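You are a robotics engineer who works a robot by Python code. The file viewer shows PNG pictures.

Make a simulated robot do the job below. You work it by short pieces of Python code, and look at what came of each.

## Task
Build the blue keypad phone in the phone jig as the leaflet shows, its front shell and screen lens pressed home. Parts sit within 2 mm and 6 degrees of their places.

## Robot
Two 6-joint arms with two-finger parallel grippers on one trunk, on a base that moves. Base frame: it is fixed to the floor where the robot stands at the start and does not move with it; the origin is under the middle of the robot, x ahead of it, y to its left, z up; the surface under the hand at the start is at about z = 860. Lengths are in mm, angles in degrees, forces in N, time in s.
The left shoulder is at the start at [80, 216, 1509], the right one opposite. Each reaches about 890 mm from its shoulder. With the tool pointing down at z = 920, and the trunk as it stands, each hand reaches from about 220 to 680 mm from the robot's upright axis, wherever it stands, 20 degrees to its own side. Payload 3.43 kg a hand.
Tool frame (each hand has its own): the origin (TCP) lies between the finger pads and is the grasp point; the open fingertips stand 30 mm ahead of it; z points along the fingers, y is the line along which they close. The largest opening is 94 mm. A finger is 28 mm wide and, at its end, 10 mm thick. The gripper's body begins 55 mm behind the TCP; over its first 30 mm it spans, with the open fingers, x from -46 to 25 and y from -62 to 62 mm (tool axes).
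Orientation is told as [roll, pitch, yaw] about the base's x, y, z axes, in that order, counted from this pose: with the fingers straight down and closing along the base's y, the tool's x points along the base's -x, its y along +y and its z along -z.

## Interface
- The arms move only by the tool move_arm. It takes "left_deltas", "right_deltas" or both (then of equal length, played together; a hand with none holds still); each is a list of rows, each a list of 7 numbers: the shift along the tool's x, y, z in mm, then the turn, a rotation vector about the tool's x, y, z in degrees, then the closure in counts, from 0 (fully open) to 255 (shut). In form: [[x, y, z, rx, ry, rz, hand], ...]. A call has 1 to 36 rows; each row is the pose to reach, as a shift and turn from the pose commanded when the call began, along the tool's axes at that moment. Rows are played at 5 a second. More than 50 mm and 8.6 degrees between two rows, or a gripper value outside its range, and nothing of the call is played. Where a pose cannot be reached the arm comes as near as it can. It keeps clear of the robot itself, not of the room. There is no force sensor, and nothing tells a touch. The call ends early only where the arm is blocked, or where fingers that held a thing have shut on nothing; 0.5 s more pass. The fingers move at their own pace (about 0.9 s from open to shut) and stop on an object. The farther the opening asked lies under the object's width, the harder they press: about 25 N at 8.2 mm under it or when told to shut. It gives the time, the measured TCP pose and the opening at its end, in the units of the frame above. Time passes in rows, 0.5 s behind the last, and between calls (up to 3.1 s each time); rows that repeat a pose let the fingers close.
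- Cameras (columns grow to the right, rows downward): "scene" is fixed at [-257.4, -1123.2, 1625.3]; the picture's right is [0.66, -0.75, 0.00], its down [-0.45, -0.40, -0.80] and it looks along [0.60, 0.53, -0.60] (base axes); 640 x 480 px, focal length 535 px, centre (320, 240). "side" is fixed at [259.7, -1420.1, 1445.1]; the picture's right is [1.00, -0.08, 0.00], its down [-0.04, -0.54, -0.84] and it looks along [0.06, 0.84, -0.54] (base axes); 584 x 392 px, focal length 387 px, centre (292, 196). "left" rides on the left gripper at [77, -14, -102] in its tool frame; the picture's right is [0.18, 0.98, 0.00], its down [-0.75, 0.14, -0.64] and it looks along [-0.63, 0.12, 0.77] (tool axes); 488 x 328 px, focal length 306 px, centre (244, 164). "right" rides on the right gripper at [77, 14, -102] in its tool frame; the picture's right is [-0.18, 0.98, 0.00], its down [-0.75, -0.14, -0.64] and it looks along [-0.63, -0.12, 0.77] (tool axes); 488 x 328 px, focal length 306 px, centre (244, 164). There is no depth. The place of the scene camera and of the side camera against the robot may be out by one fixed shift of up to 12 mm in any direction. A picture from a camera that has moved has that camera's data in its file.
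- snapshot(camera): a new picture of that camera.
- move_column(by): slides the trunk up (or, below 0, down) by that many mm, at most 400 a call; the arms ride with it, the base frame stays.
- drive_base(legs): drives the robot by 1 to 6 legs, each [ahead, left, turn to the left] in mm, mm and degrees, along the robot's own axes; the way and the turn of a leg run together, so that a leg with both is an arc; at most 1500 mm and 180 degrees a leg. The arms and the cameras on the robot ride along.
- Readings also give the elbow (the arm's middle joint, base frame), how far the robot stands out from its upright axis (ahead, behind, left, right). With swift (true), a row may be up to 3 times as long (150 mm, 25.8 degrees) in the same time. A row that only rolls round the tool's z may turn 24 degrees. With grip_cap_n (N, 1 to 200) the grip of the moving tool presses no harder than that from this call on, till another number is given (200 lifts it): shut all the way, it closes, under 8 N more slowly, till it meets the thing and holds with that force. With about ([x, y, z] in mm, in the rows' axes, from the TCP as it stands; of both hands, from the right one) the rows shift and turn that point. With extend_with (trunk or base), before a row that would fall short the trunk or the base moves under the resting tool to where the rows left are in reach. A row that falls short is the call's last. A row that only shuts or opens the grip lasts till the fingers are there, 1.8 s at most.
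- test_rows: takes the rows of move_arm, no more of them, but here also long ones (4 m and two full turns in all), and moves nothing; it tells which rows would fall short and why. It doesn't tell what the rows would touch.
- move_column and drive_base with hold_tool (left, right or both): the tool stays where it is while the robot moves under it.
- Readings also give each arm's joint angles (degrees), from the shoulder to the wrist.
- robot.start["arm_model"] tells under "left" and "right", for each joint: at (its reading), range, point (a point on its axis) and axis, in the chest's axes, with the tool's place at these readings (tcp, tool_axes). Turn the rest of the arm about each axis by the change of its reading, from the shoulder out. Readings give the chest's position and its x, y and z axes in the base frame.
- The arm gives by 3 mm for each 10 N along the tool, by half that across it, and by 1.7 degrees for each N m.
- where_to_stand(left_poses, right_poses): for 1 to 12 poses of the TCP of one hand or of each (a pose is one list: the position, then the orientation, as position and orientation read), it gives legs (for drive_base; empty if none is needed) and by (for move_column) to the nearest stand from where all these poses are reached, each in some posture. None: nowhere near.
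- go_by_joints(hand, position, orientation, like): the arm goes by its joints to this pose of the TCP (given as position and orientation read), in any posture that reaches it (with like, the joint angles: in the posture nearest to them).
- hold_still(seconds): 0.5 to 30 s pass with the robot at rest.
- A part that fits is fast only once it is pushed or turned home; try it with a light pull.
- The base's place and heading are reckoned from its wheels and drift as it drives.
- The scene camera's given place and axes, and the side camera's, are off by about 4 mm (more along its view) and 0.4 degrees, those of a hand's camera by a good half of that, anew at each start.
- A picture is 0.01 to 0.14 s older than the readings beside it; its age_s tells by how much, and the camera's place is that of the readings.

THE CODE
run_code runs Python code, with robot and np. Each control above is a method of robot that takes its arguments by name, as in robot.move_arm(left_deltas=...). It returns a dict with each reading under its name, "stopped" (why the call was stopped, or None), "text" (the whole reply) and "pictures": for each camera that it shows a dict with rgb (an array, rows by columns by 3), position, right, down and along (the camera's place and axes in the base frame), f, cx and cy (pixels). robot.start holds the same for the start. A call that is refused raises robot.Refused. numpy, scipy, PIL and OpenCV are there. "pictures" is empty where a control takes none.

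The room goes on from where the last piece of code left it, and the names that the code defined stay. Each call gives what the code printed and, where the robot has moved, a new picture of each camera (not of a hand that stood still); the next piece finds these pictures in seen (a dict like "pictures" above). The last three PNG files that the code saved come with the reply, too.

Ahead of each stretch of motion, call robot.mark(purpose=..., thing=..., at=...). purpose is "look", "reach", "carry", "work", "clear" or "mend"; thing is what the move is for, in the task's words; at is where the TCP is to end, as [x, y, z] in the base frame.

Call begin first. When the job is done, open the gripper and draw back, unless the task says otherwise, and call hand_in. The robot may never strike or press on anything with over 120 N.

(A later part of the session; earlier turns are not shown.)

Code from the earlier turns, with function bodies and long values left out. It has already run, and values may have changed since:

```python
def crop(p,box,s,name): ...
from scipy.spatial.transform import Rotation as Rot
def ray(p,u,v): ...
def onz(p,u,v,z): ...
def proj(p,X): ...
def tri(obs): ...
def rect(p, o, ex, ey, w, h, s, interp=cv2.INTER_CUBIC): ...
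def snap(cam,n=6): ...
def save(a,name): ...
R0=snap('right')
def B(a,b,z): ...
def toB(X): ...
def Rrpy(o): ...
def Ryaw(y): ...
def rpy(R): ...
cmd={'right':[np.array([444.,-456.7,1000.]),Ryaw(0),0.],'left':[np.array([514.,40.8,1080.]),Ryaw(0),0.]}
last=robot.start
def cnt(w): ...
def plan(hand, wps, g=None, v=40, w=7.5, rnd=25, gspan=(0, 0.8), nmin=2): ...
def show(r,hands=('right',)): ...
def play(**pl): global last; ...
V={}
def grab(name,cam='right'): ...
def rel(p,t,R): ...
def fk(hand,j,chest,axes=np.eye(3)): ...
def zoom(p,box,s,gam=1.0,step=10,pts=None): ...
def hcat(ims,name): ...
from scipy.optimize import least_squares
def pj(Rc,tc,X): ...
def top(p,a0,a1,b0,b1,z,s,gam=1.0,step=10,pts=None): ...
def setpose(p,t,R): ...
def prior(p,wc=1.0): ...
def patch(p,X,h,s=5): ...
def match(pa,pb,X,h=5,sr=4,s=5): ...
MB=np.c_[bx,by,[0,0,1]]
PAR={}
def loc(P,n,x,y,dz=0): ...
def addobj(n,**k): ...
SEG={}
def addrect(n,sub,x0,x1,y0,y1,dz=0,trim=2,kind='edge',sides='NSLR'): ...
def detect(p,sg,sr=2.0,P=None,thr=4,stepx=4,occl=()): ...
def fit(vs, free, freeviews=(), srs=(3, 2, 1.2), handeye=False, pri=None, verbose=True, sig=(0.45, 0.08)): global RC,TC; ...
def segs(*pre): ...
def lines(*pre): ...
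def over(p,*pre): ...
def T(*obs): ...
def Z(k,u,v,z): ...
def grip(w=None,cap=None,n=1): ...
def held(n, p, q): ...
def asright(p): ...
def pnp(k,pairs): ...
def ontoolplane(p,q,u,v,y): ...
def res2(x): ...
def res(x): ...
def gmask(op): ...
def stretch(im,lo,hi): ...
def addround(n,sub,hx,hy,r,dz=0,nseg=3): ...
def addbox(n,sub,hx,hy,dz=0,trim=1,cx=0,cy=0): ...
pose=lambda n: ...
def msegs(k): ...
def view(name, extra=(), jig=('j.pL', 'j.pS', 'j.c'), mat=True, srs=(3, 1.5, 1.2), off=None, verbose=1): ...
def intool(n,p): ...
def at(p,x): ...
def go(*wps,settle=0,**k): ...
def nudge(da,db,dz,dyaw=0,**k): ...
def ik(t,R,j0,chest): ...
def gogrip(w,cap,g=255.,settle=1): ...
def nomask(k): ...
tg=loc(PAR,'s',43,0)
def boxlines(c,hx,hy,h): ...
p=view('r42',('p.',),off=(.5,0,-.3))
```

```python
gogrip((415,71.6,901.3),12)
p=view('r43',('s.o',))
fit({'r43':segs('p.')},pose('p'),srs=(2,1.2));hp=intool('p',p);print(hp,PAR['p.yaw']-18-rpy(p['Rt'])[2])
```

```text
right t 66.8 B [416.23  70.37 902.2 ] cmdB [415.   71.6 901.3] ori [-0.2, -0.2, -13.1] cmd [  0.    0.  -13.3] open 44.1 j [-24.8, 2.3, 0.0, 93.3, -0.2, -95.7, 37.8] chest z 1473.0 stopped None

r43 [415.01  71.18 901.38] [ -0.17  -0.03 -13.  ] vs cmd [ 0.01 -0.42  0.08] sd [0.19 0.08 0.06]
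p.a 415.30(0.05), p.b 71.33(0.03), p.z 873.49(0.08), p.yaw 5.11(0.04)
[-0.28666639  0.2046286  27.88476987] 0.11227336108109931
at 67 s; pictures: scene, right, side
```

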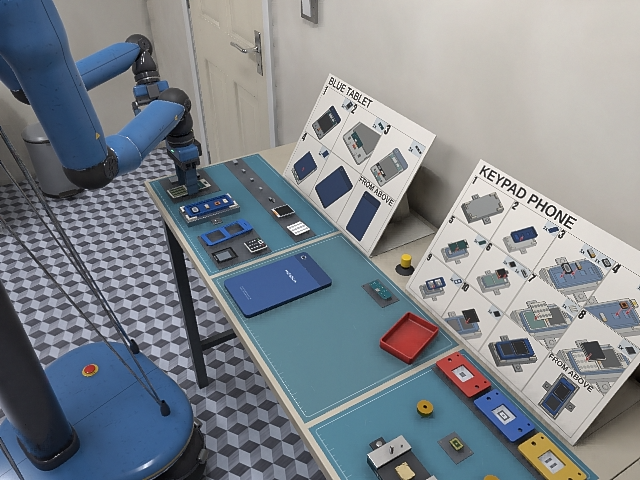

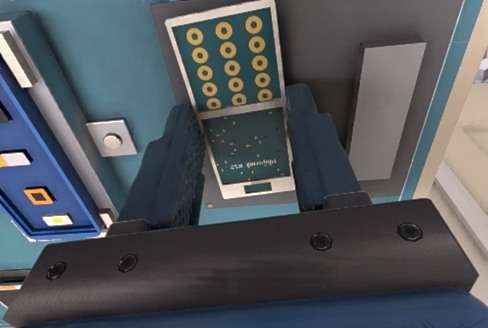

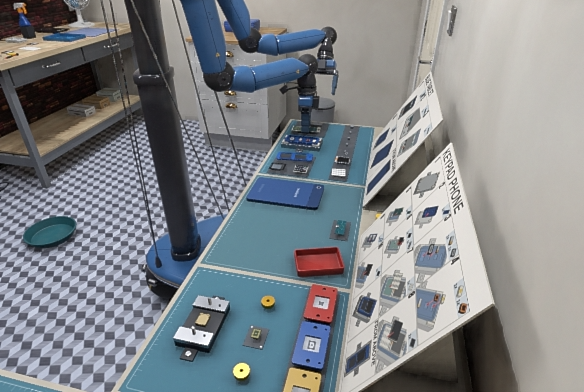

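```python
robot.mark(purpose='carry',thing='main board',at=B(426.1,-49.1,915.4).round().tolist())
go((415,71.6,930),(425.5,-49,930,-18.15),(425.5,-49,918.3),v=26,rnd=12,settle=3)
p=view('r44',(),off=(.6,-.2,-.6))
held('p',p,V['r43']);fit({'r44':segs('p.')},pose('p'),srs=(2,1.2))
fit({'r44':segs('s.oS','s.oL','s.oR')},['s.a','s.b','s.yaw'],srs=(1.5,1.2))
zoom(p,(100,0,380,230),4.5,.8,50,over(p,'p.o','s.o')).save('a.png')
```

```text
right t 69.3 B [426.2  -48.99 918.6 ] cmdB [425.5 -49.  918.3] ori [0.1, -0.1, -18.2] cmd [  0.     0.   -18.15] open 44.1 j [-6.8, -7.1, 0.0, 106.2, 0.0, -99.0, 24.9] chest z 1473.0 stopped None

r44 [425.39 -48.98 917.39] [  0.05  -0.08 -18.13] vs cmd [-0.11  0.02 -0.91] sd [0.1  0.05 0.08]
pred [425.72 -48.75 889.51] -0.02
p.a 425.73(0.05), p.b -48.75(0.03), p.z 889.53(0.08), p.yaw -0.02(0.04)
s.a 426.29(10.00), s.b -49.18(0.09), s.yaw 0.34(0.12)
at 69 s; pictures: scene, right, side, a.png
```

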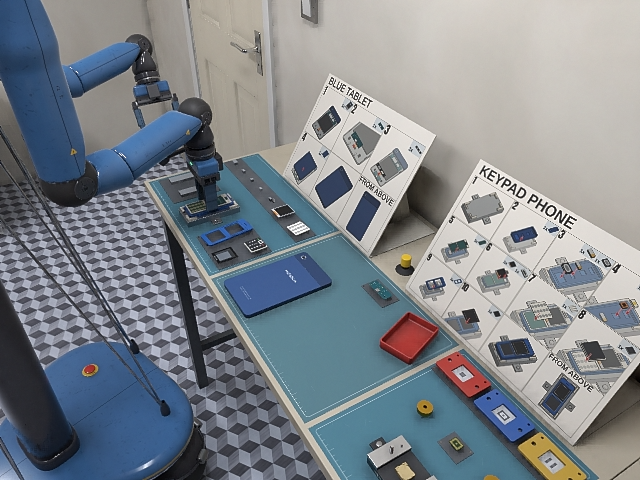

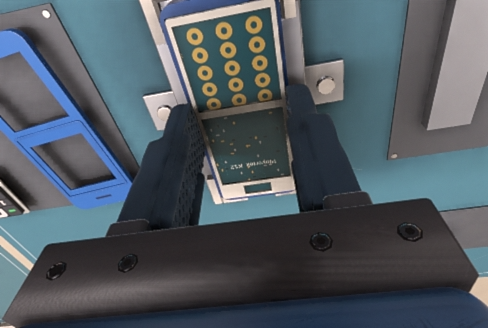

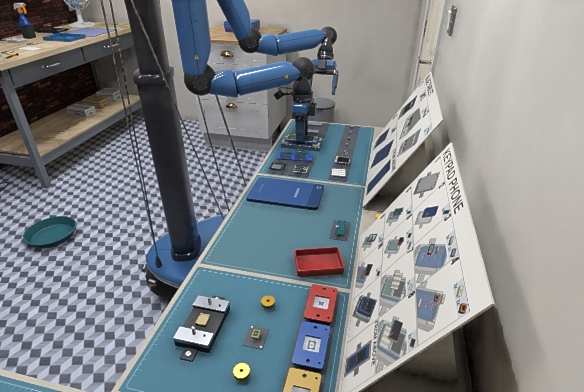

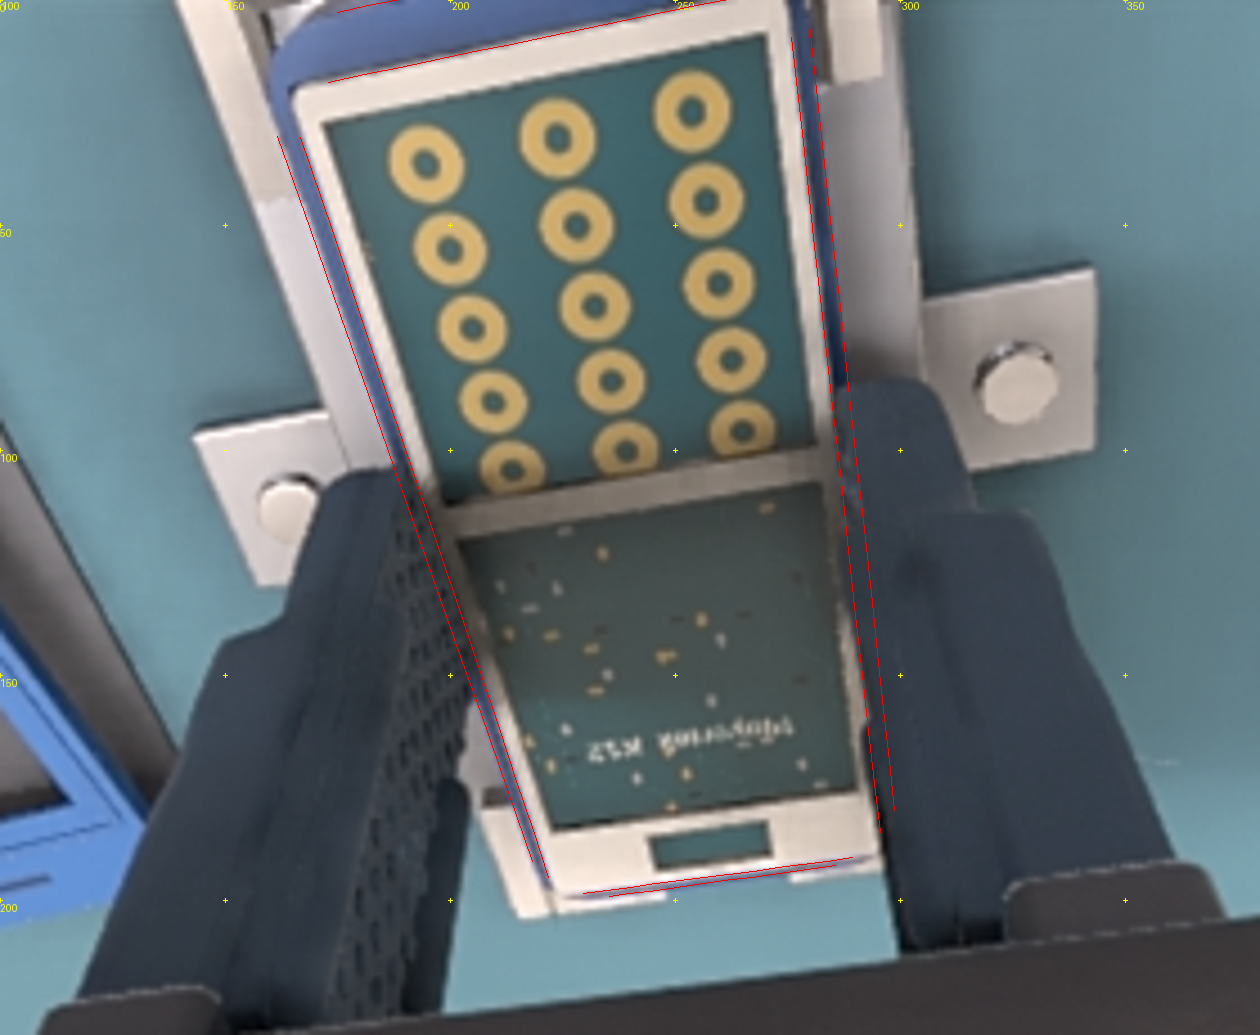

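```python
addobj('s',a=426.35,b=-49.05,yaw=.27)
nudge(.55,-.3,-.3,.3,settle=2)
p=view('r45',('s.oR',))
held('p',p,V['r44']);fit({'r45':segs('p.')},pose('p'),srs=(2,1.2))
```

```text
right t 70.0 B [426.2  -48.68 916.8 ] cmdB [426.05 -49.3  918.  ] ori [0.1, -0.1, -18.2] cmd [  0.     0.   -17.85] open 44.1 j [-6.6, -7.0, 0.0, 106.0, 0.0, -98.9, 24.7] chest z 1473.0 stopped None

r45 [426.44 -49.45 917.16] [  0.07  -0.1  -18.11] vs cmd [ 0.39 -0.15 -0.84] sd [0.1  0.05 0.07]
pred [426.79 -49.22 889.29] 0.0
p.a 426.79(0.05), p.b -49.22(0.03), p.z 889.28(0.08), p.yaw 0.01(0.04)
at 70 s; pictures: scene, side
```

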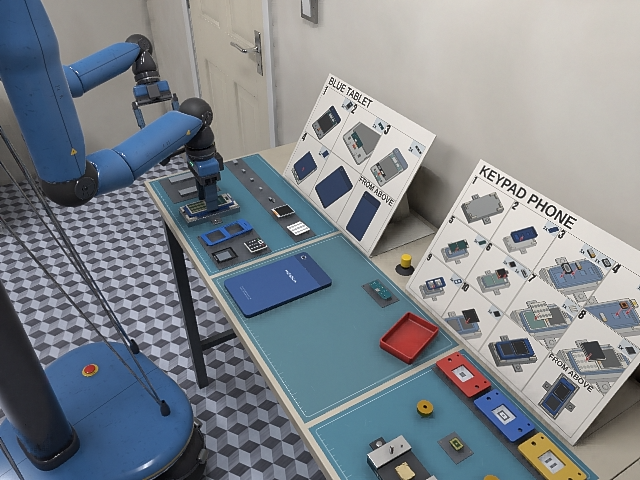

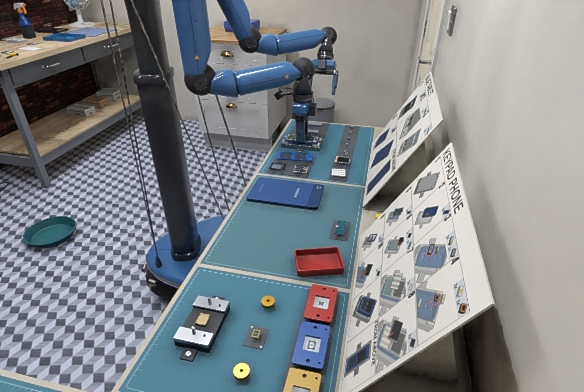

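```python
c=toB(cmd['right'][0])
go((c[0]-.3,c[1]+.1,c[2]-.4,-17.67),(c[0]-.3,c[1]+.1,c[2]-1.8),v=1.5,nmin=3,settle=1)
p=view('r46',('s.oR',))
held('p',p,V['r45']);fit({'r46':segs('p.')},pose('p'),srs=(2,1.2))
```

```text
right t 71.3 B [426.48 -50.17 914.9 ] cmdB [425.75 -49.2  916.2 ] ori [0.1, -0.1, -17.6] cmd [  0.     0.   -17.67] open 44.1 j [-6.6, -7.2, 0.0, 105.8, 0.1, -98.5, 24.3] chest z 1473.0 stopped None

r46 [425.53 -49.51 915.14] [  0.05  -0.09 -17.62] vs cmd [-0.22 -0.31 -1.06] sd [0.1  0.05 0.07]
pred [425.87 -49.28 887.26] 0.5
p.a 425.86(0.05), p.b -49.28(0.03), p.z 887.38(0.08), p.yaw 0.50(0.04)
at 71 s; pictures: scene, side
```

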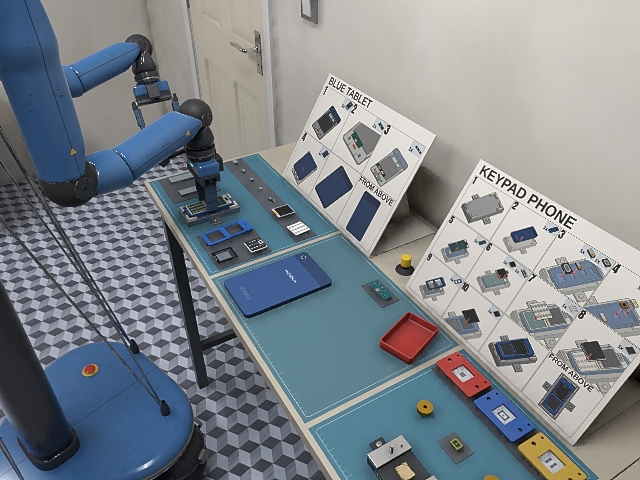

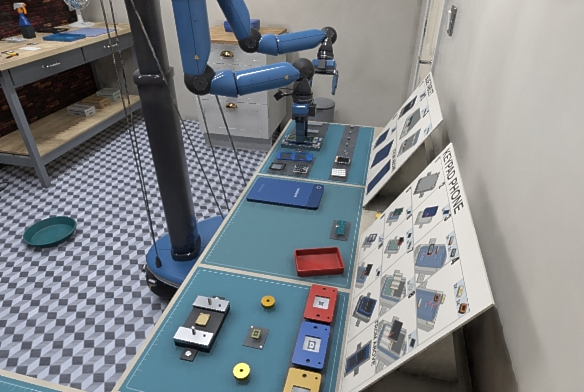

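```python
def loc(P,n,x,y,dz=0):
    c,s=np.cos(np.radians(P[n+'.yaw'])),np.sin(np.radians(P[n+'.yaw']))
    return np.array([P[n+'.a']+c*x-s*y,P[n+'.b']+s*x+c*y,P[n+'.z']+dz+np.radians(P.get(n+'.ta',0))*x+np.radians(P.get(n+'.tb',0))*y])
def pose6(n): PAR.setdefault(n+'.ta',0.);PAR.setdefault(n+'.tb',0.);return pose(n)+[n+'.ta',n+'.tb']
k0={k:PAR[k] for k in pose('p')}
held('p',V['r45'],p);fit({'r45':segs('p.')},pose6('p'),srs=(1.5,1.2))
PAR.update(k0);fit({'r46':segs('p.')},pose6('p'),srs=(1.5,1.2))
zoom(p,(130,0,330,215),5,.8,50,over(p,'s.o')).save('a.png')
```

```text
pred [426.78 -49.21 889.4 ] 0.01
p.a 426.84(0.07), p.b -49.23(0.03), p.z 889.17(0.14), p.yaw 0.02(0.04), p.ta 0.12(0.12), p.tb 0.15(0.32)
p.a 425.98(0.07), p.b -49.30(0.03), p.z 887.09(0.14), p.yaw 0.51(0.04), p.ta 0.28(0.11), p.tb 0.14(0.30)
at 71 s; pictures: a.png
```

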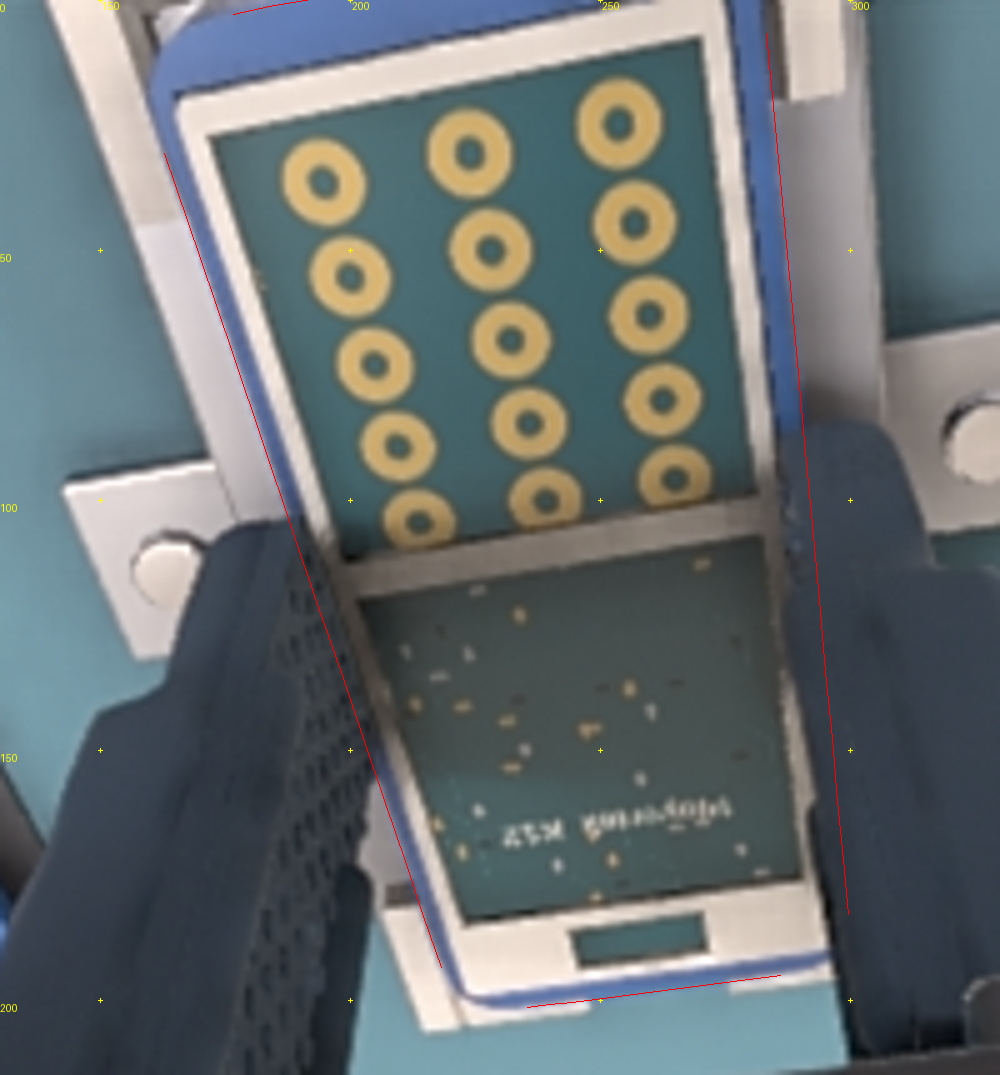

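```python
robot.mark(purpose='clear',thing='main board',at=B(426,-49,935).round().tolist())
grip(53)
p=view('r47',())
PAR['p.z']-=.8;fit({'r47':segs('p.')},pose6('p'),srs=(2,1.2))
fit({'r47':segs('s.o')},['s.a','s.b','s.yaw'],srs=(1.5,1.2))
zoom(p,(130,0,330,215),5,.8,50,over(p,'s.o')).save('a.png')
top(R0,550,615,-260,-115,873,9,1,10).save('b.png')
```

```text
right t 72.4 B [426.51 -50.26 914.6 ] cmdB [425.75 -49.2  916.2 ] ori [0.1, -0.1, -17.7] cmd [  0.     0.   -17.67] open 53.3 j [-6.6, -7.1, 0.0, 105.7, 0.1, -98.5, 24.3] chest z 1473.0 stopped None

r47 [425.63 -49.73 914.83] [  0.09  -0.1  -17.7 ] vs cmd [-0.12 -0.53 -1.37] sd [0.11 0.05 0.07]
p.a 425.96(0.07), p.b -49.31(0.03), p.z 886.32(0.15), p.yaw 0.36(0.05), p.ta 0.17(0.12), p.tb -0.04(0.30)
s.a 426.27(0.12), s.b -49.05(0.06), s.yaw 0.39(0.10)
at 72 s; pictures: scene, right, side, a.png, b.png
```

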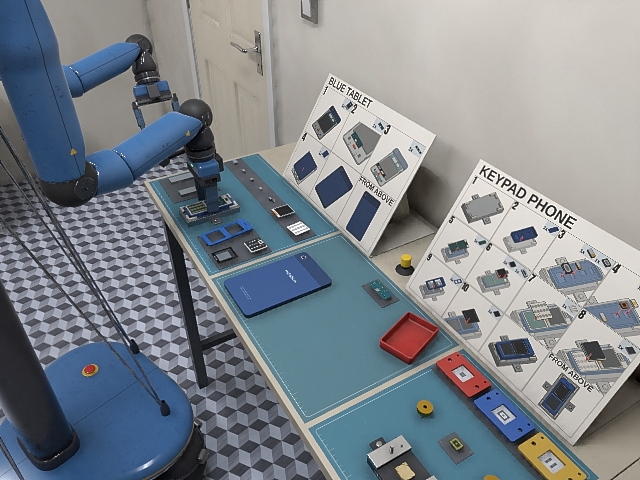

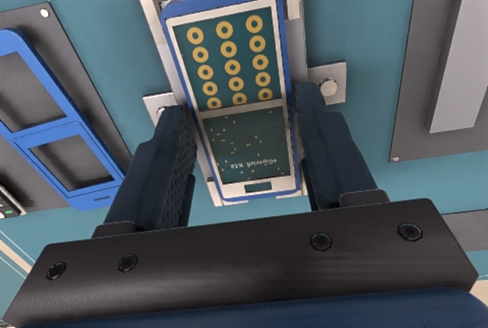

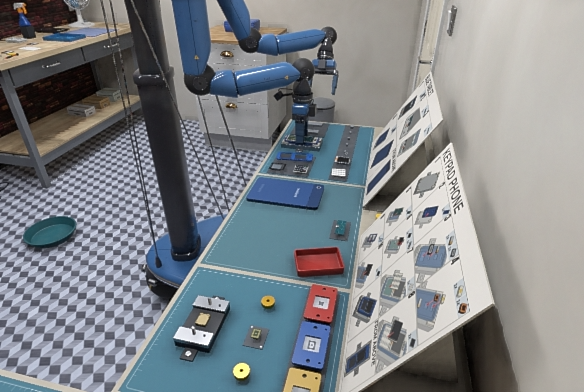

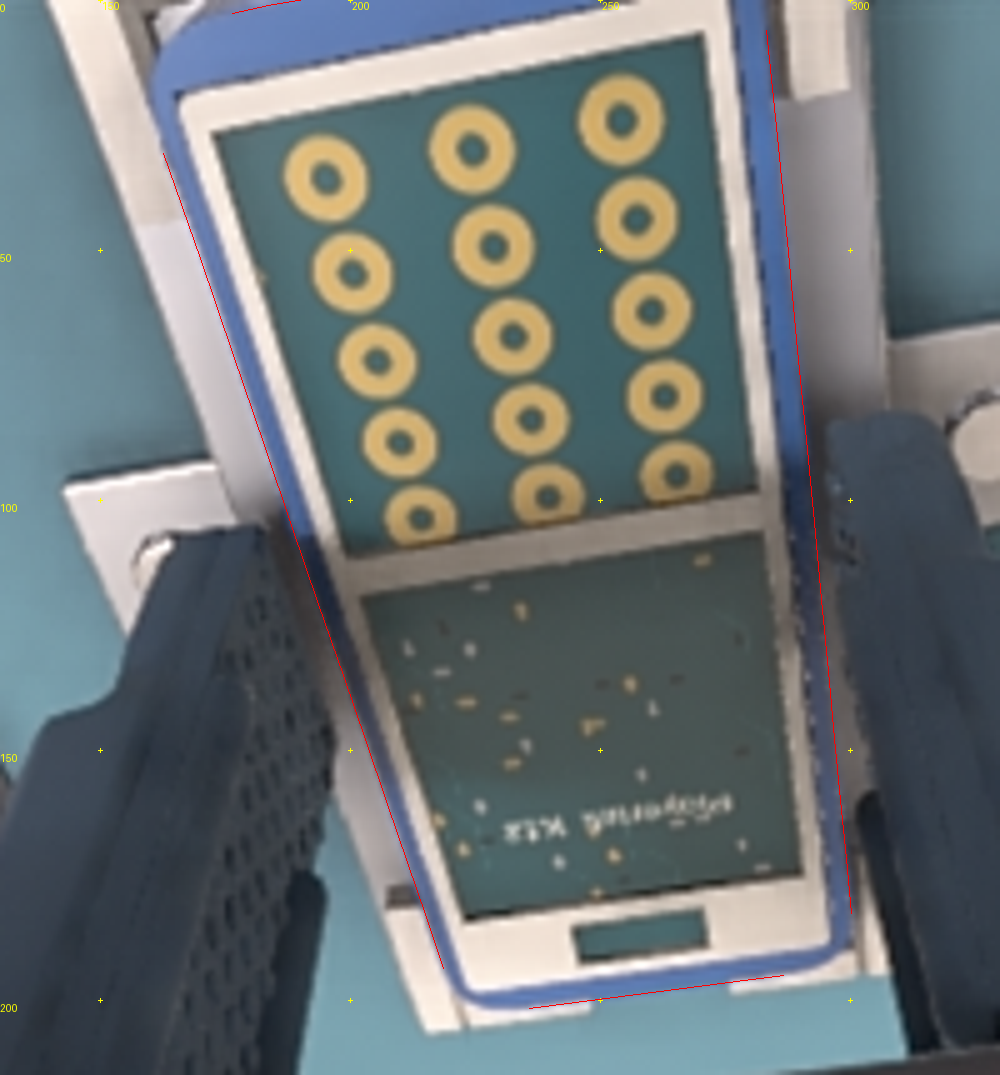

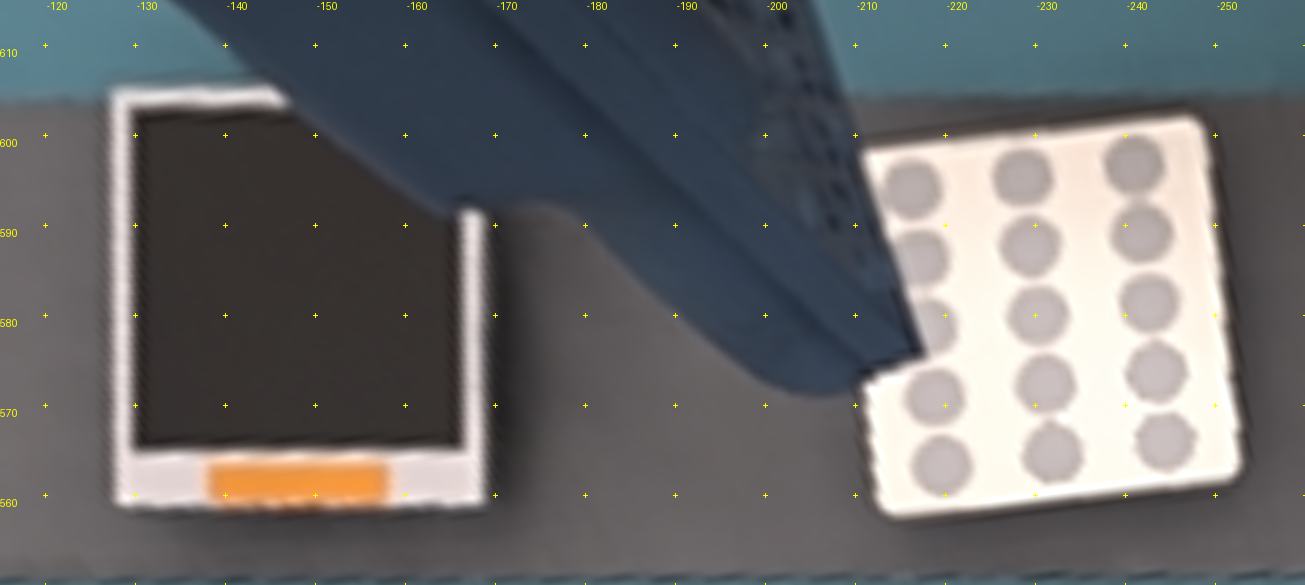

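```python
PAR['p.ta']=PAR['p.tb']=0.;fit({'r47':segs('p.')},pose('p'),srs=(1.5,1.2))
def eR(P): return Rot.from_euler('yxz',[P['e.ry'],P['e.rx'],P['e.yaw']],degrees=True).as_matrix()
def eloc(P,x,y,z=0): return np.array([P['e.a'],P['e.b'],P['e.z']])+eR(P)@[x,y,z]
addobj('e',a=587.2,b=-84.2,z=866.5,yaw=-21,ry=40,rx=0,x=3.5,y=8,t=3)
for sd,s in zip('NS',(1,-1)): SEG['e.o'+sd]=(lambda P,s=s:(eloc(P,s*P['e.x'],-P['e.y']+1),eloc(P,s*P['e.x'],P['e.y']-1)),'edge')
for sd,s in zip('LR',(1,-1)): SEG['e.o'+sd]=(lambda P,s=s:(eloc(P,-3.01,s*P['e.y']),eloc(P,3.01,s*P['e.y'])),'edge')
SEG['e.bS']=(lambda P:(eloc(P,-P['e.x'],-7,-P['e.t']),eloc(P,-P['e.x'],1,-P['e.t'])),'edge')
ob=[('r34',(1,-1),(173.5,20.8)),('r34',(-1,-1),(183.8,23.2)),('r34',(-1,1),(190.8,60.2)),('r34',(1,1),(181,57.2)),('r0',(1,-1),(472,103.2)),('r0',(-1,-1),(481.7,100.6)),('r0',(1,1),(483.3,111.4)),('r10',(-1,-1),(53,164.8)),('r10',(-1,1),(75,168.3))]
ks=['e.a','e.b','e.z','e.yaw','e.ry','e.rx']
def f(x):
    P=dict(PAR);P.update(zip(ks,x));return np.concatenate([proj(V[k],MB@eloc(P,c[0]*3.5,c[1]*8))-uv for k,c,uv in ob])
o=least_squares(f,[PAR[k] for k in ks]);PAR.update(zip(ks,o.x));print(o.x.round(2),o.fun.round(1))
fit({'r34':segs('e.'),'r35':segs('e.'),'r0':segs('e.o')},ks+['e.t'],srs=(1.5,1.2),verbose=2)
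def ebox(p):
    P=PAR;cs=[(1,-1),(-1,-1),(-1,1),(1,1),(1,-1)]
    L=[np.array([eloc(P,a*P['e.x'],b*P['e.y'],z) for a,b in cs]) for z in (0,-P['e.t'])]
    return [proj(p,l@MB.T) for l in L]
for z in (0,-PAR['e.t']): print([eloc(PAR,a*3.5,b*8,z).round(1).tolist() for a,b in [(1,-1),(1,1),(-1,-1),(-1,1)]])
hcat([zoom(V['r35'],(165,18,217,74),11,.7,10,ebox(V['r35'])),zoom(V['r36'],(5,62,55,116),14,.7,10)],'a.png')
hcat([zoom(V['r36'],(5,62,55,116),12,.7,10,ebox(V['r36'])),zoom(V['r10'],(48,150,84,176),18,.7,5,ebox(V['r10']))],'b.png')
```

```text
p.a 425.89(0.05), p.b -49.30(0.03), p.z 886.49(0.08), p.yaw 0.35(0.05)
[587.26 -84.19 866.37 -22.69  40.45  -0.74] [ 0.1  0.3  0.3  0.2 -0.1 -0.  -0.3 -0.1  0.3 -0.  -0.6  0.4  0.1 -0.3  0.   0.  -0.4 -0.2]
e.a 587.52(0.12), e.b -84.06(0.09), e.z 865.59(0.36), e.yaw -21.98(0.49), e.ry 43.01(0.61), e.rx -0.37(0.81), e.t 2.66(0.08)
r34 e.oN n6 0.03~0.09; r34 e.oS n6 0.02~0.03; r34 e.oL n3 0.14~0.09; r34 e.oR n3 -0.02~0.09; r34 e.bS n4 0.02~0.06; r35 e.oN n6 0.02~0.06; r35 e.oS n6 0.03~0.01; r35 e.oL n3 -0.08~0.03; r35 e.oR n3 -0.02~0.07; r35 e.bS n4 0.01~0.06; r0 e.oN n6 -0.06~0.02; r0 e.oR n3 0.04~0.03
[[586.9, -92.4, 863.3], [592.9, -77.6, 863.2], [582.2, -90.5, 868.0], [588.2, -75.7, 867.9]]
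[[585.2, -91.8, 861.3], [591.2, -76.9, 861.2], [580.5, -89.8, 866.1], [586.5, -75.0, 866.0]]
at 72 s; pictures: a.png, b.png
```

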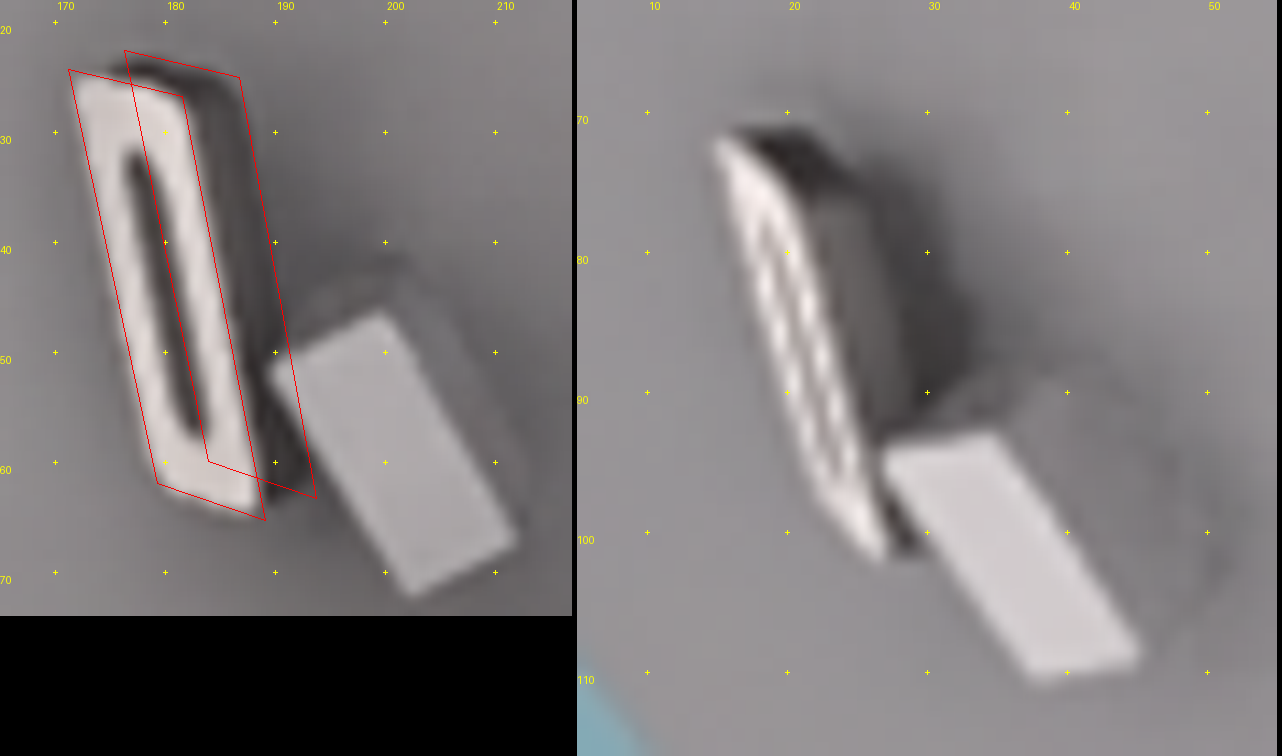

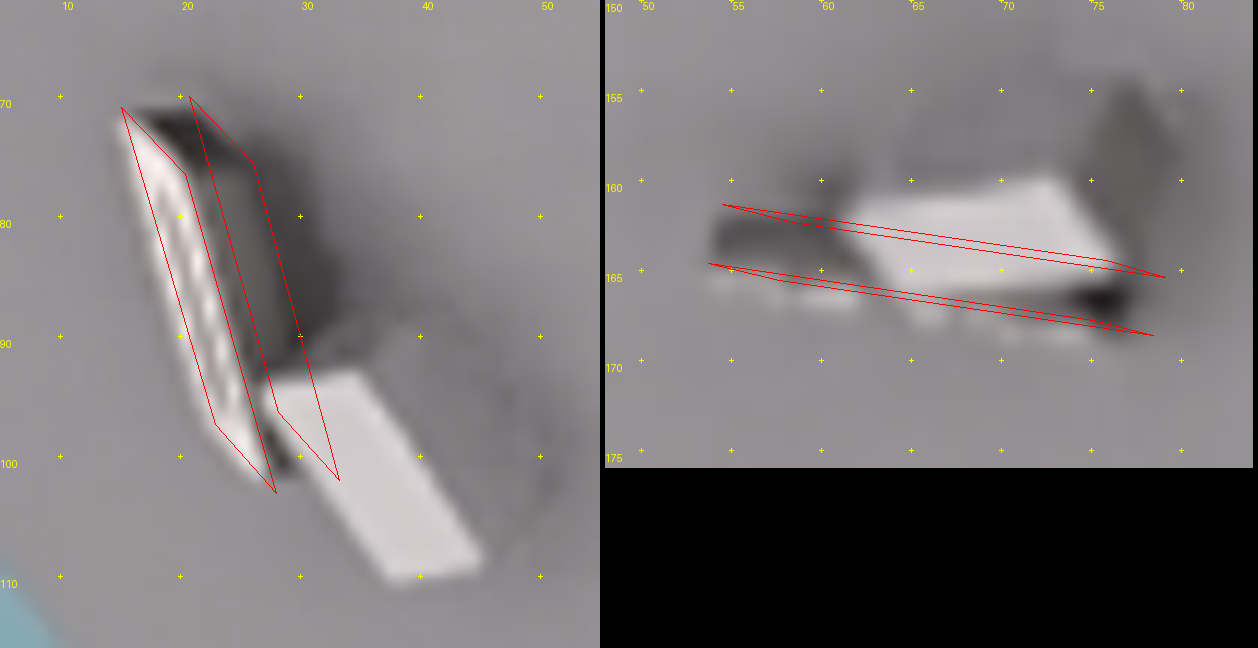

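```python
addobj('e',a=587.25,b=-84.2,z=866.4,yaw=-22.4,ry=41,rx=0)
robot.mark(purpose='reach',thing='earpiece',at=B(595.5,-87.6,893.4).round().tolist())
go((425.75,-49.2,930),(595.2,-87.6,925,-40.5),(595.2,-87.6,904),g=cnt(27),gspan=(.3,1),v=32,rnd=14,settle=1)
p=view('r48',('ep.',),off=(.3,0,0))
zoom(p,(0,0,488,240),3,.8,50,over(p,'ep.','lp.')+ebox(p)).save('a.png')
print(p['Rt'].T@(MB@eloc(PAR,0,0)-p['t']),[ (p['Rt'].T@(MB@loc(PAR,'ep',2.55,y)-p['t'])).round(1) for y in (-5,5)])
```

```text
right t 74.8 B [596.23 -88.17 903.3 ] cmdB [595.2 -87.6 904. ] ori [-0.2, -0.1, -40.6] cmd [  0.    0.  -40.5] open 27.1 j [6.4, 17.4, 0.0, 73.7, -0.2, -91.1, 34.3] chest z 1473.0 stopped None

r48 [594.7  -87.66 903.83] [ -0.17  -0.07 -40.71] vs cmd [-0.5  -0.06 -0.17] sd [0.08 0.09 0.18]
[ 8.2494378   0.4236855  37.42078948] [array([12.3,  2. , 33.6]), array([16.3, 11.2, 33.6])]
at 75 s; pictures: scene, right, side, a.png
```

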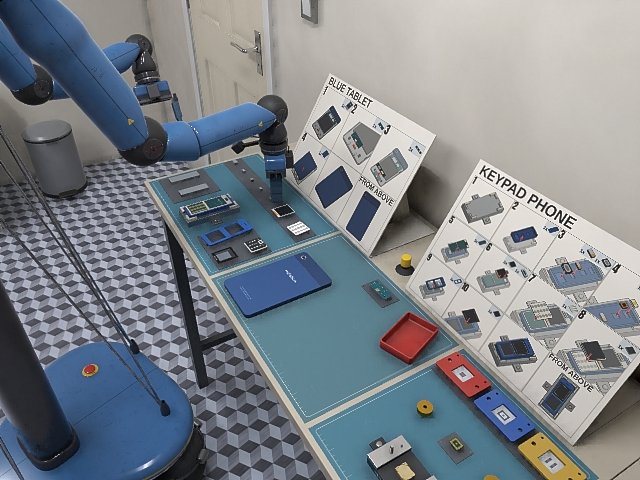

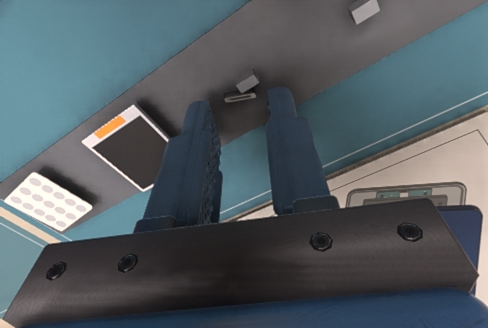

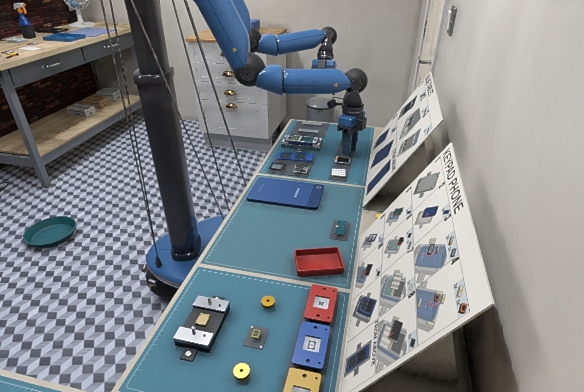

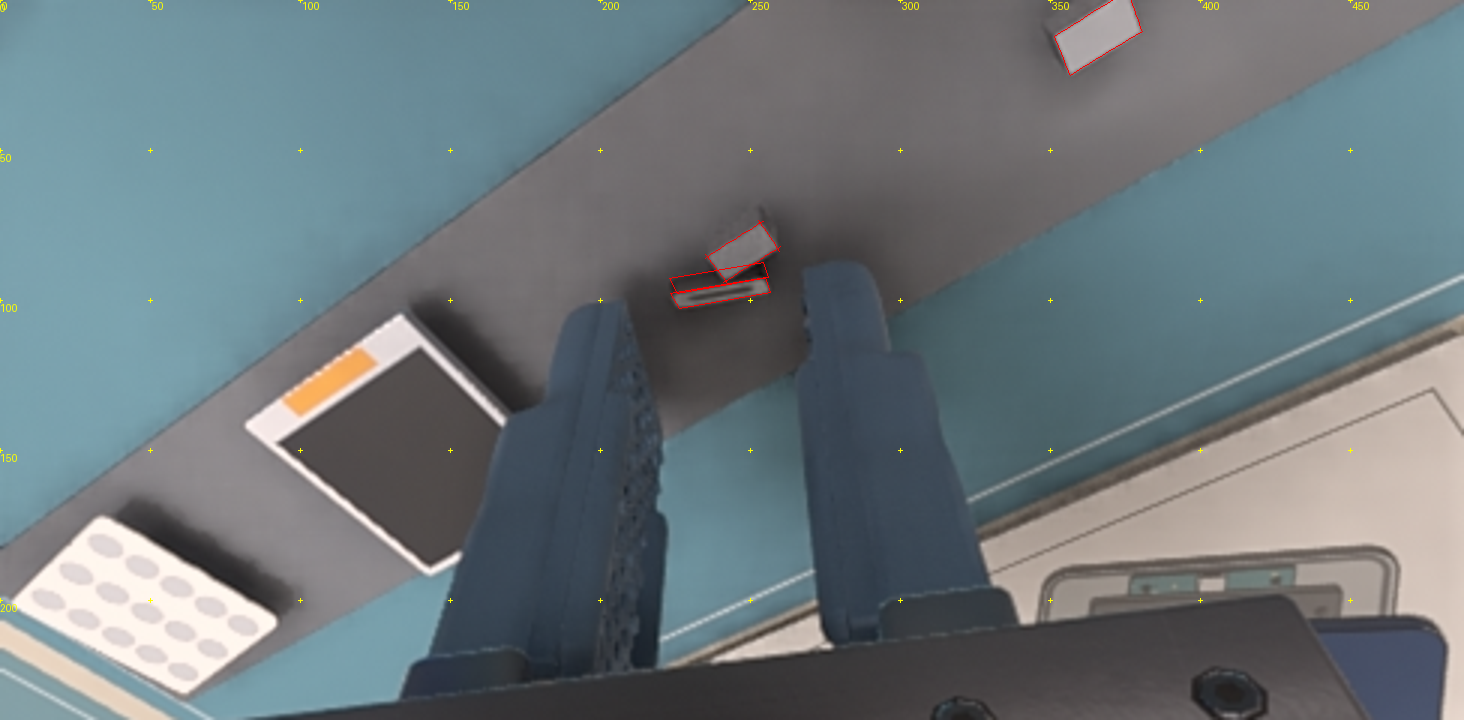

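```python
addobj('d',a=582,b=-148.2,z=873.3,yaw=.3);addbox('d','o',23.1,20.5,trim=2);addbox('d','i',19,18.4,trim=2,cx=2)
addobj('f',a=579.8,b=-230.8,z=872.5,yaw=6);addbox('f','o',20.2,20.2,trim=3)
print(T(('r0',984/3,189/3),('r48',63/3,573/3)))
fit({'r0':segs('d.','f.'),'r48':segs('d.','f.'),'r10':segs('d.')},pose('d')+pose('f')+['d.ox','d.oy','d.ix','d.iy','d.icx','f.ox','f.oy'],srs=(4,2,1.2),verbose=2)
go((596.0,-87.6,893.8),v=6,settle=2)
p=view('r49',('ep.','lp.','d.','f.'))
print(p['Rt'].T@(MB@eloc(PAR,0,0)-p['t']),[ (p['Rt'].T@(MB@loc(PAR,'ep',2.55,y)-p['t'])).round(1) for y in (-5,5)])
zoom(p,(0,40,320,250),4.4,.8,50,over(p,'ep.','d.','f.')+ebox(p)).save('a.png')
```

```text
[ 563.94 -231.4   873.43] [[0.3, -1.2], [1.0, 1.2]]
[ 563.94098002 -231.40289381  873.43363718]
d.a 580.84(0.09), d.b -148.29(0.04), d.z 873.35(0.05), d.yaw 0.24(0.16), f.a 580.64(0.06), f.b -230.07(0.08), f.z 871.27(0.09), f.yaw 6.36(0.24), d.ox 22.21(0.09), d.oy 18.52(0.05), d.ix 19.10(0.09), d.iy 18.51(0.05), d.icx 3.10(0.12), f.ox 20.50(0.05), f.oy 20.57(0.07)
r0 d.oS n16 -0.07~0.09; r0 d.oL n18 0.07~0.02; r0 d.oR n8 -0.09~0.03; r0 d.iS n16 -0.02~0.04; r0 d.iL n17 0.06~0.02; r0 d.iR n7 -0.07~0.04; r0 f.oN n15 -0.13~0.14; r0 f.oS n17 -0.10~0.05; r0 f.oL n4 0.15~0.01; r0 f.oR n17 -0.14~0.08; r48 d.oS n16 0.00~0.05; r48 d.oL n9 -0.02~0.02; r48 d.oR n18 0.07~0.06; r48 d.iS n16 0.00~0.03; r48 d.iL n6 -0.03~0.01; r48 d.iR n17 0.06~0.07; r48 f.oN n17 0.03~0.03; r48 f.oS n17 0.06~0.02; r48 f.oL n17 -0.15~0.07; r48 f.oR n17 0.19~0.07; r10 d.oN n7 0.02~0.05; r10 d.oL n10 -0.02~0.02; r10 d.iN n7 0.02~0.05; r10 d.iL n10 -0.03~0.02
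right t 76.0 B [596.  -89.4 892.2] cmdB [596.  -87.6 893.8] ori [-0.2, -0.2, -40.6] cmd [  0.    0.  -40.5] open 27.1 j [6.5, 17.7, 0.0, 71.6, -0.2, -89.2, 34.2] chest z 1473.0 stopped None

r49 [595.82 -88.15 893.51] [ -0.15  -0.16 -40.69] vs cmd [-0.18 -0.55 -0.29] sd [0.04 0.04 0.07]
[ 9.50612205  0.40905868 27.0777245 ] [array([13.6,  2. , 23.3]), array([17.5, 11.2, 23.2])]
at 76 s; pictures: scene, right, side, a.png
```

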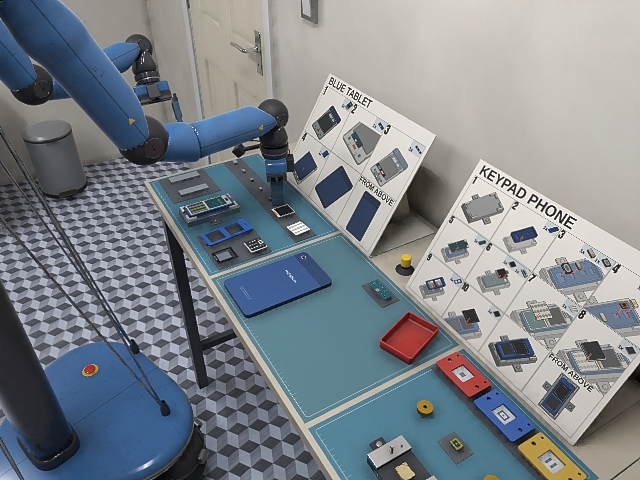

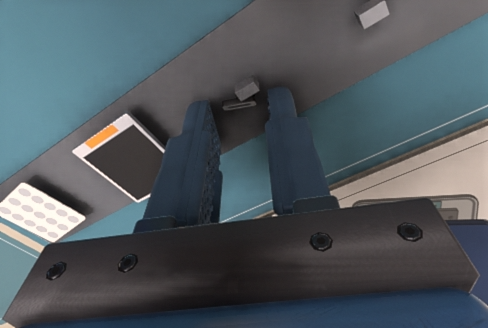

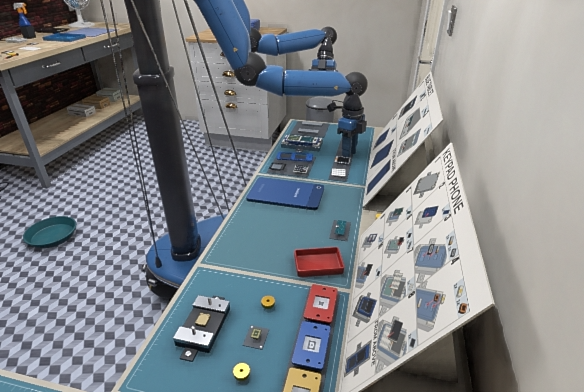

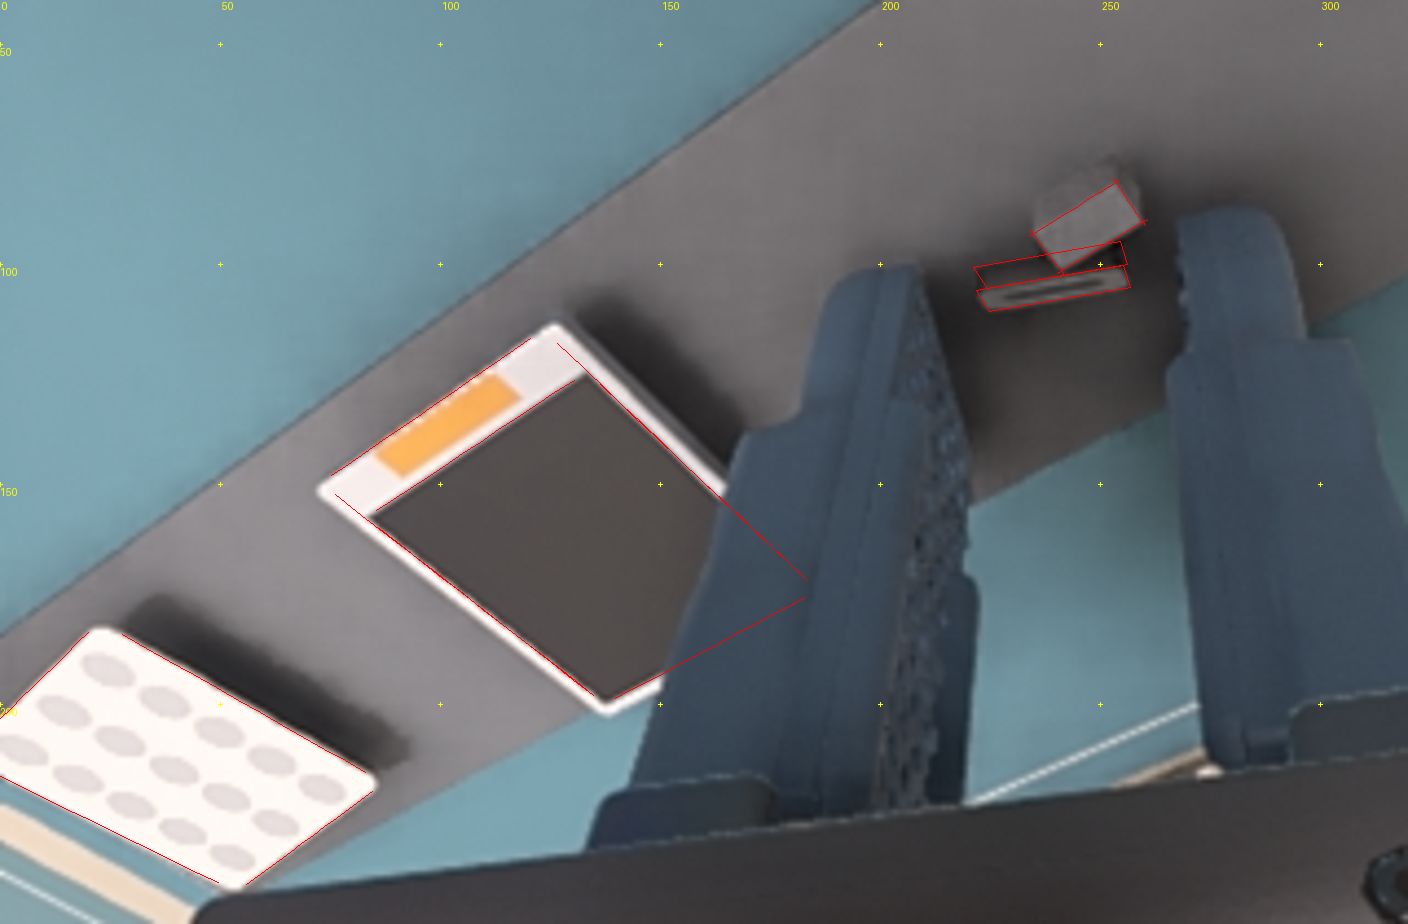

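```python
grip(None,9)
p=view('r50',('ep.','lp.','d.i','f.'));a=zoom(p,(205,70,285,130),8,.6)
if 13.5<last['right_opening']<17:
    robot.mark(purpose='work',thing='earpiece',at=B(603.4,-90.6,893.6).round().tolist())
    go((603.4,-90.65,894.2),v=4)
    grip(26)
    p=view('r51',('ep.','lp.','d.i','f.'))
hcat([a,zoom(p,(205,70,285,130),8,.6)],'a.png')
```

```text
right t 77.6 B [596.42 -88.11 893.6 ] cmdB [596.  -87.6 893.8] ori [-0.2, -0.1, -40.6] cmd [  0.    0.  -40.5] open 15.4 j [6.4, 17.8, 0.0, 71.3, -0.3, -89.2, 34.3] chest z 1473.1 stopped None

r50 [596.26 -87.82 893.65] [ -0.18  -0.09 -40.69] vs cmd [ 0.26 -0.22 -0.15] sd [0.04 0.05 0.08]
right t 78.7 B [604.05 -90.25 894.  ] cmdB [603.4  -90.65 894.2 ] ori [-0.3, -0.1, -40.6] cmd [  0.    0.  -40.5] open 15.4 j [6.9, 19.0, 0.0, 69.8, -0.3, -88.8, 33.8] chest z 1473.0 stopped None
right t 79.5 B [604.15 -90.54 894.3 ] cmdB [603.4  -90.65 894.2 ] ori [0.2, -0.2, -40.7] cmd [  0.    0.  -40.5] open 26.1 j [7.1, 18.8, 0.0, 70.1, 0.1, -88.6, 33.6] chest z 1473.0 stopped None

r51 [603.69 -90.78 894.27] [  0.2   -0.16 -40.72] vs cmd [ 0.29 -0.13  0.07] sd [0.05 0.07 0.12]
at 80 s; pictures: scene, right, side, a.png
```

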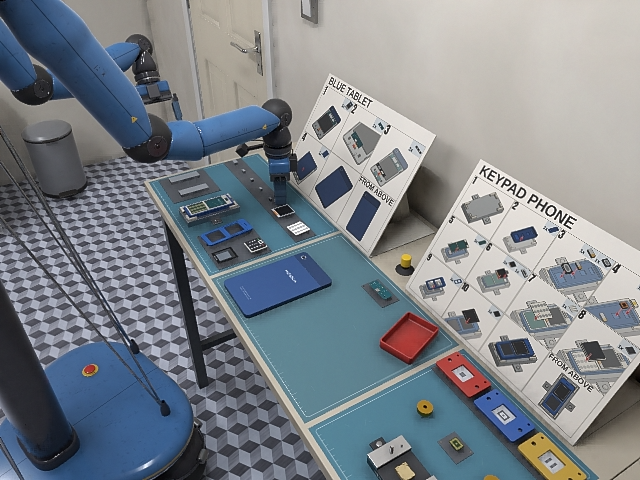

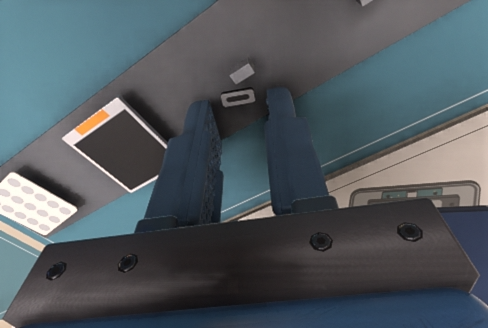

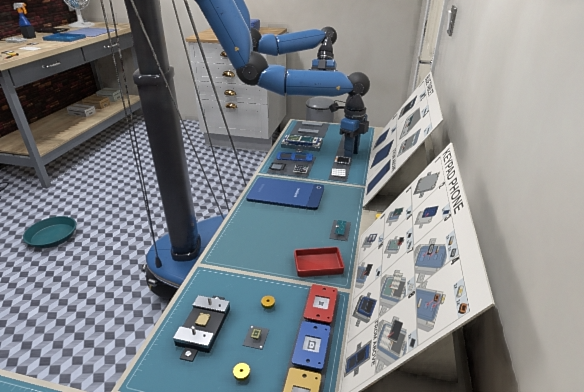

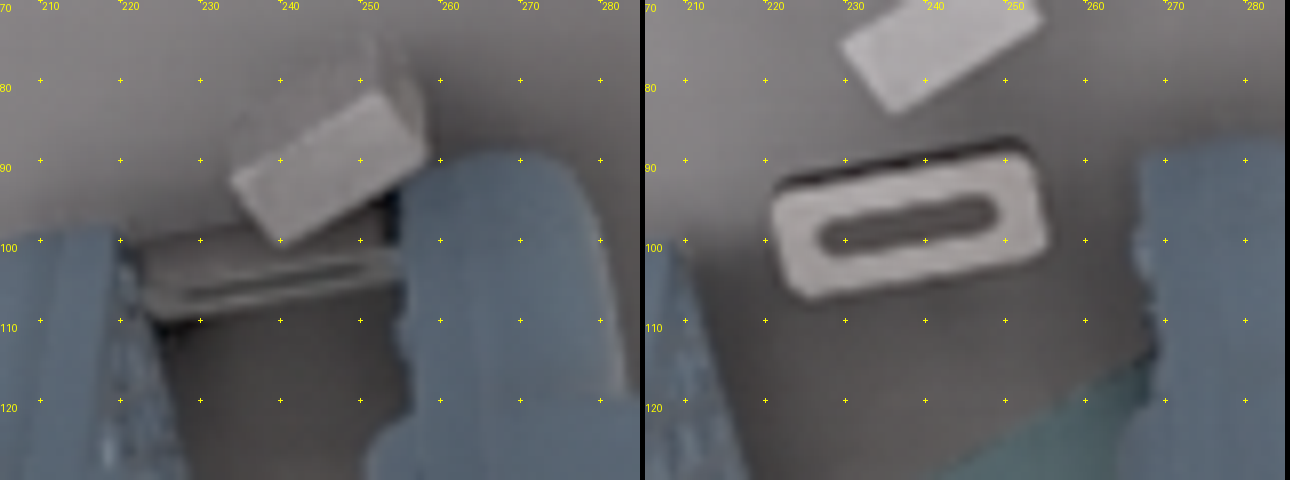

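```python
X=Z('r51',237.8,98.2,864.9);addobj('g',a=X[0],b=X[1],z=864.9,yaw=-22.7);addbox('g','o',3.5,8,trim=.45)
fit({'r51':segs('g.o')},['g.a','g.b','g.yaw','g.ox','g.oy'],srs=(1.5,1.2));print(intool('g',p))
robot.mark(purpose='reach',thing='earpiece',at=B(599,-88.9,893.3).round().tolist())
go((598.8,-88.75,893.3),v=4,settle=2)
p=view('r52',('ep.','lp.','d.i','f.'));print(intool('g',p))
if abs(toB(p['t'])[2]-893.2)<.5:
    grip(None,8)
    p=view('r53',('ep.','lp.','d.i','f.'))
    nomask('r53');fit({'r53':segs('g.oN','g.oS')},['g.a'],srs=(1.5,1.2),verbose=2);print(intool('g',p))
zoom(p,(205,70,285,130),12,.6,10,over(p,'g.o')).save('a.png')
```

```text
g.a 592.46(0.06), g.b -85.87(0.06), g.yaw -22.37(0.70), g.ox 3.49(0.05), g.oy 7.89(0.06)
[12.3417457   0.0931563  29.33507617]
right t 80.8 B [599.47 -90.06 893.9 ] cmdB [598.8  -88.75 893.3 ] ori [0.2, -0.3, -40.7] cmd [  0.    0.  -40.5] open 26.1 j [6.8, 18.0, 0.0, 71.1, 0.1, -88.8, 33.9] chest z 1473.0 stopped None

r52 [598.89 -89.33 893.47] [  0.23  -0.18 -40.7 ] vs cmd [ 0.09 -0.58  0.17] sd [0.05 0.05 0.08]
[ 7.3621051   0.59649442 28.54703647]
right t 82.2 B [599.25 -90.34 894.4 ] cmdB [598.8  -88.75 893.3 ] ori [0.2, -0.2, -40.7] cmd [  0.    0.  -40.5] open 15.5 j [6.9, 18.0, 0.0, 71.2, 0.1, -89.0, 33.8] chest z 1473.0 stopped None

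r53 [598.74 -89.6  893.94] [  0.21  -0.13 -40.69] vs cmd [-0.06 -0.85  0.64] sd [0.04 0.04 0.08]
g.a 593.32(0.07)
r53 g.oN n6 0.12~0.05; r53 g.oS n7 -0.15~0.04
[ 6.50693596  1.24234189 29.03255809]
at 82 s; pictures: scene, right, side, a.png
```

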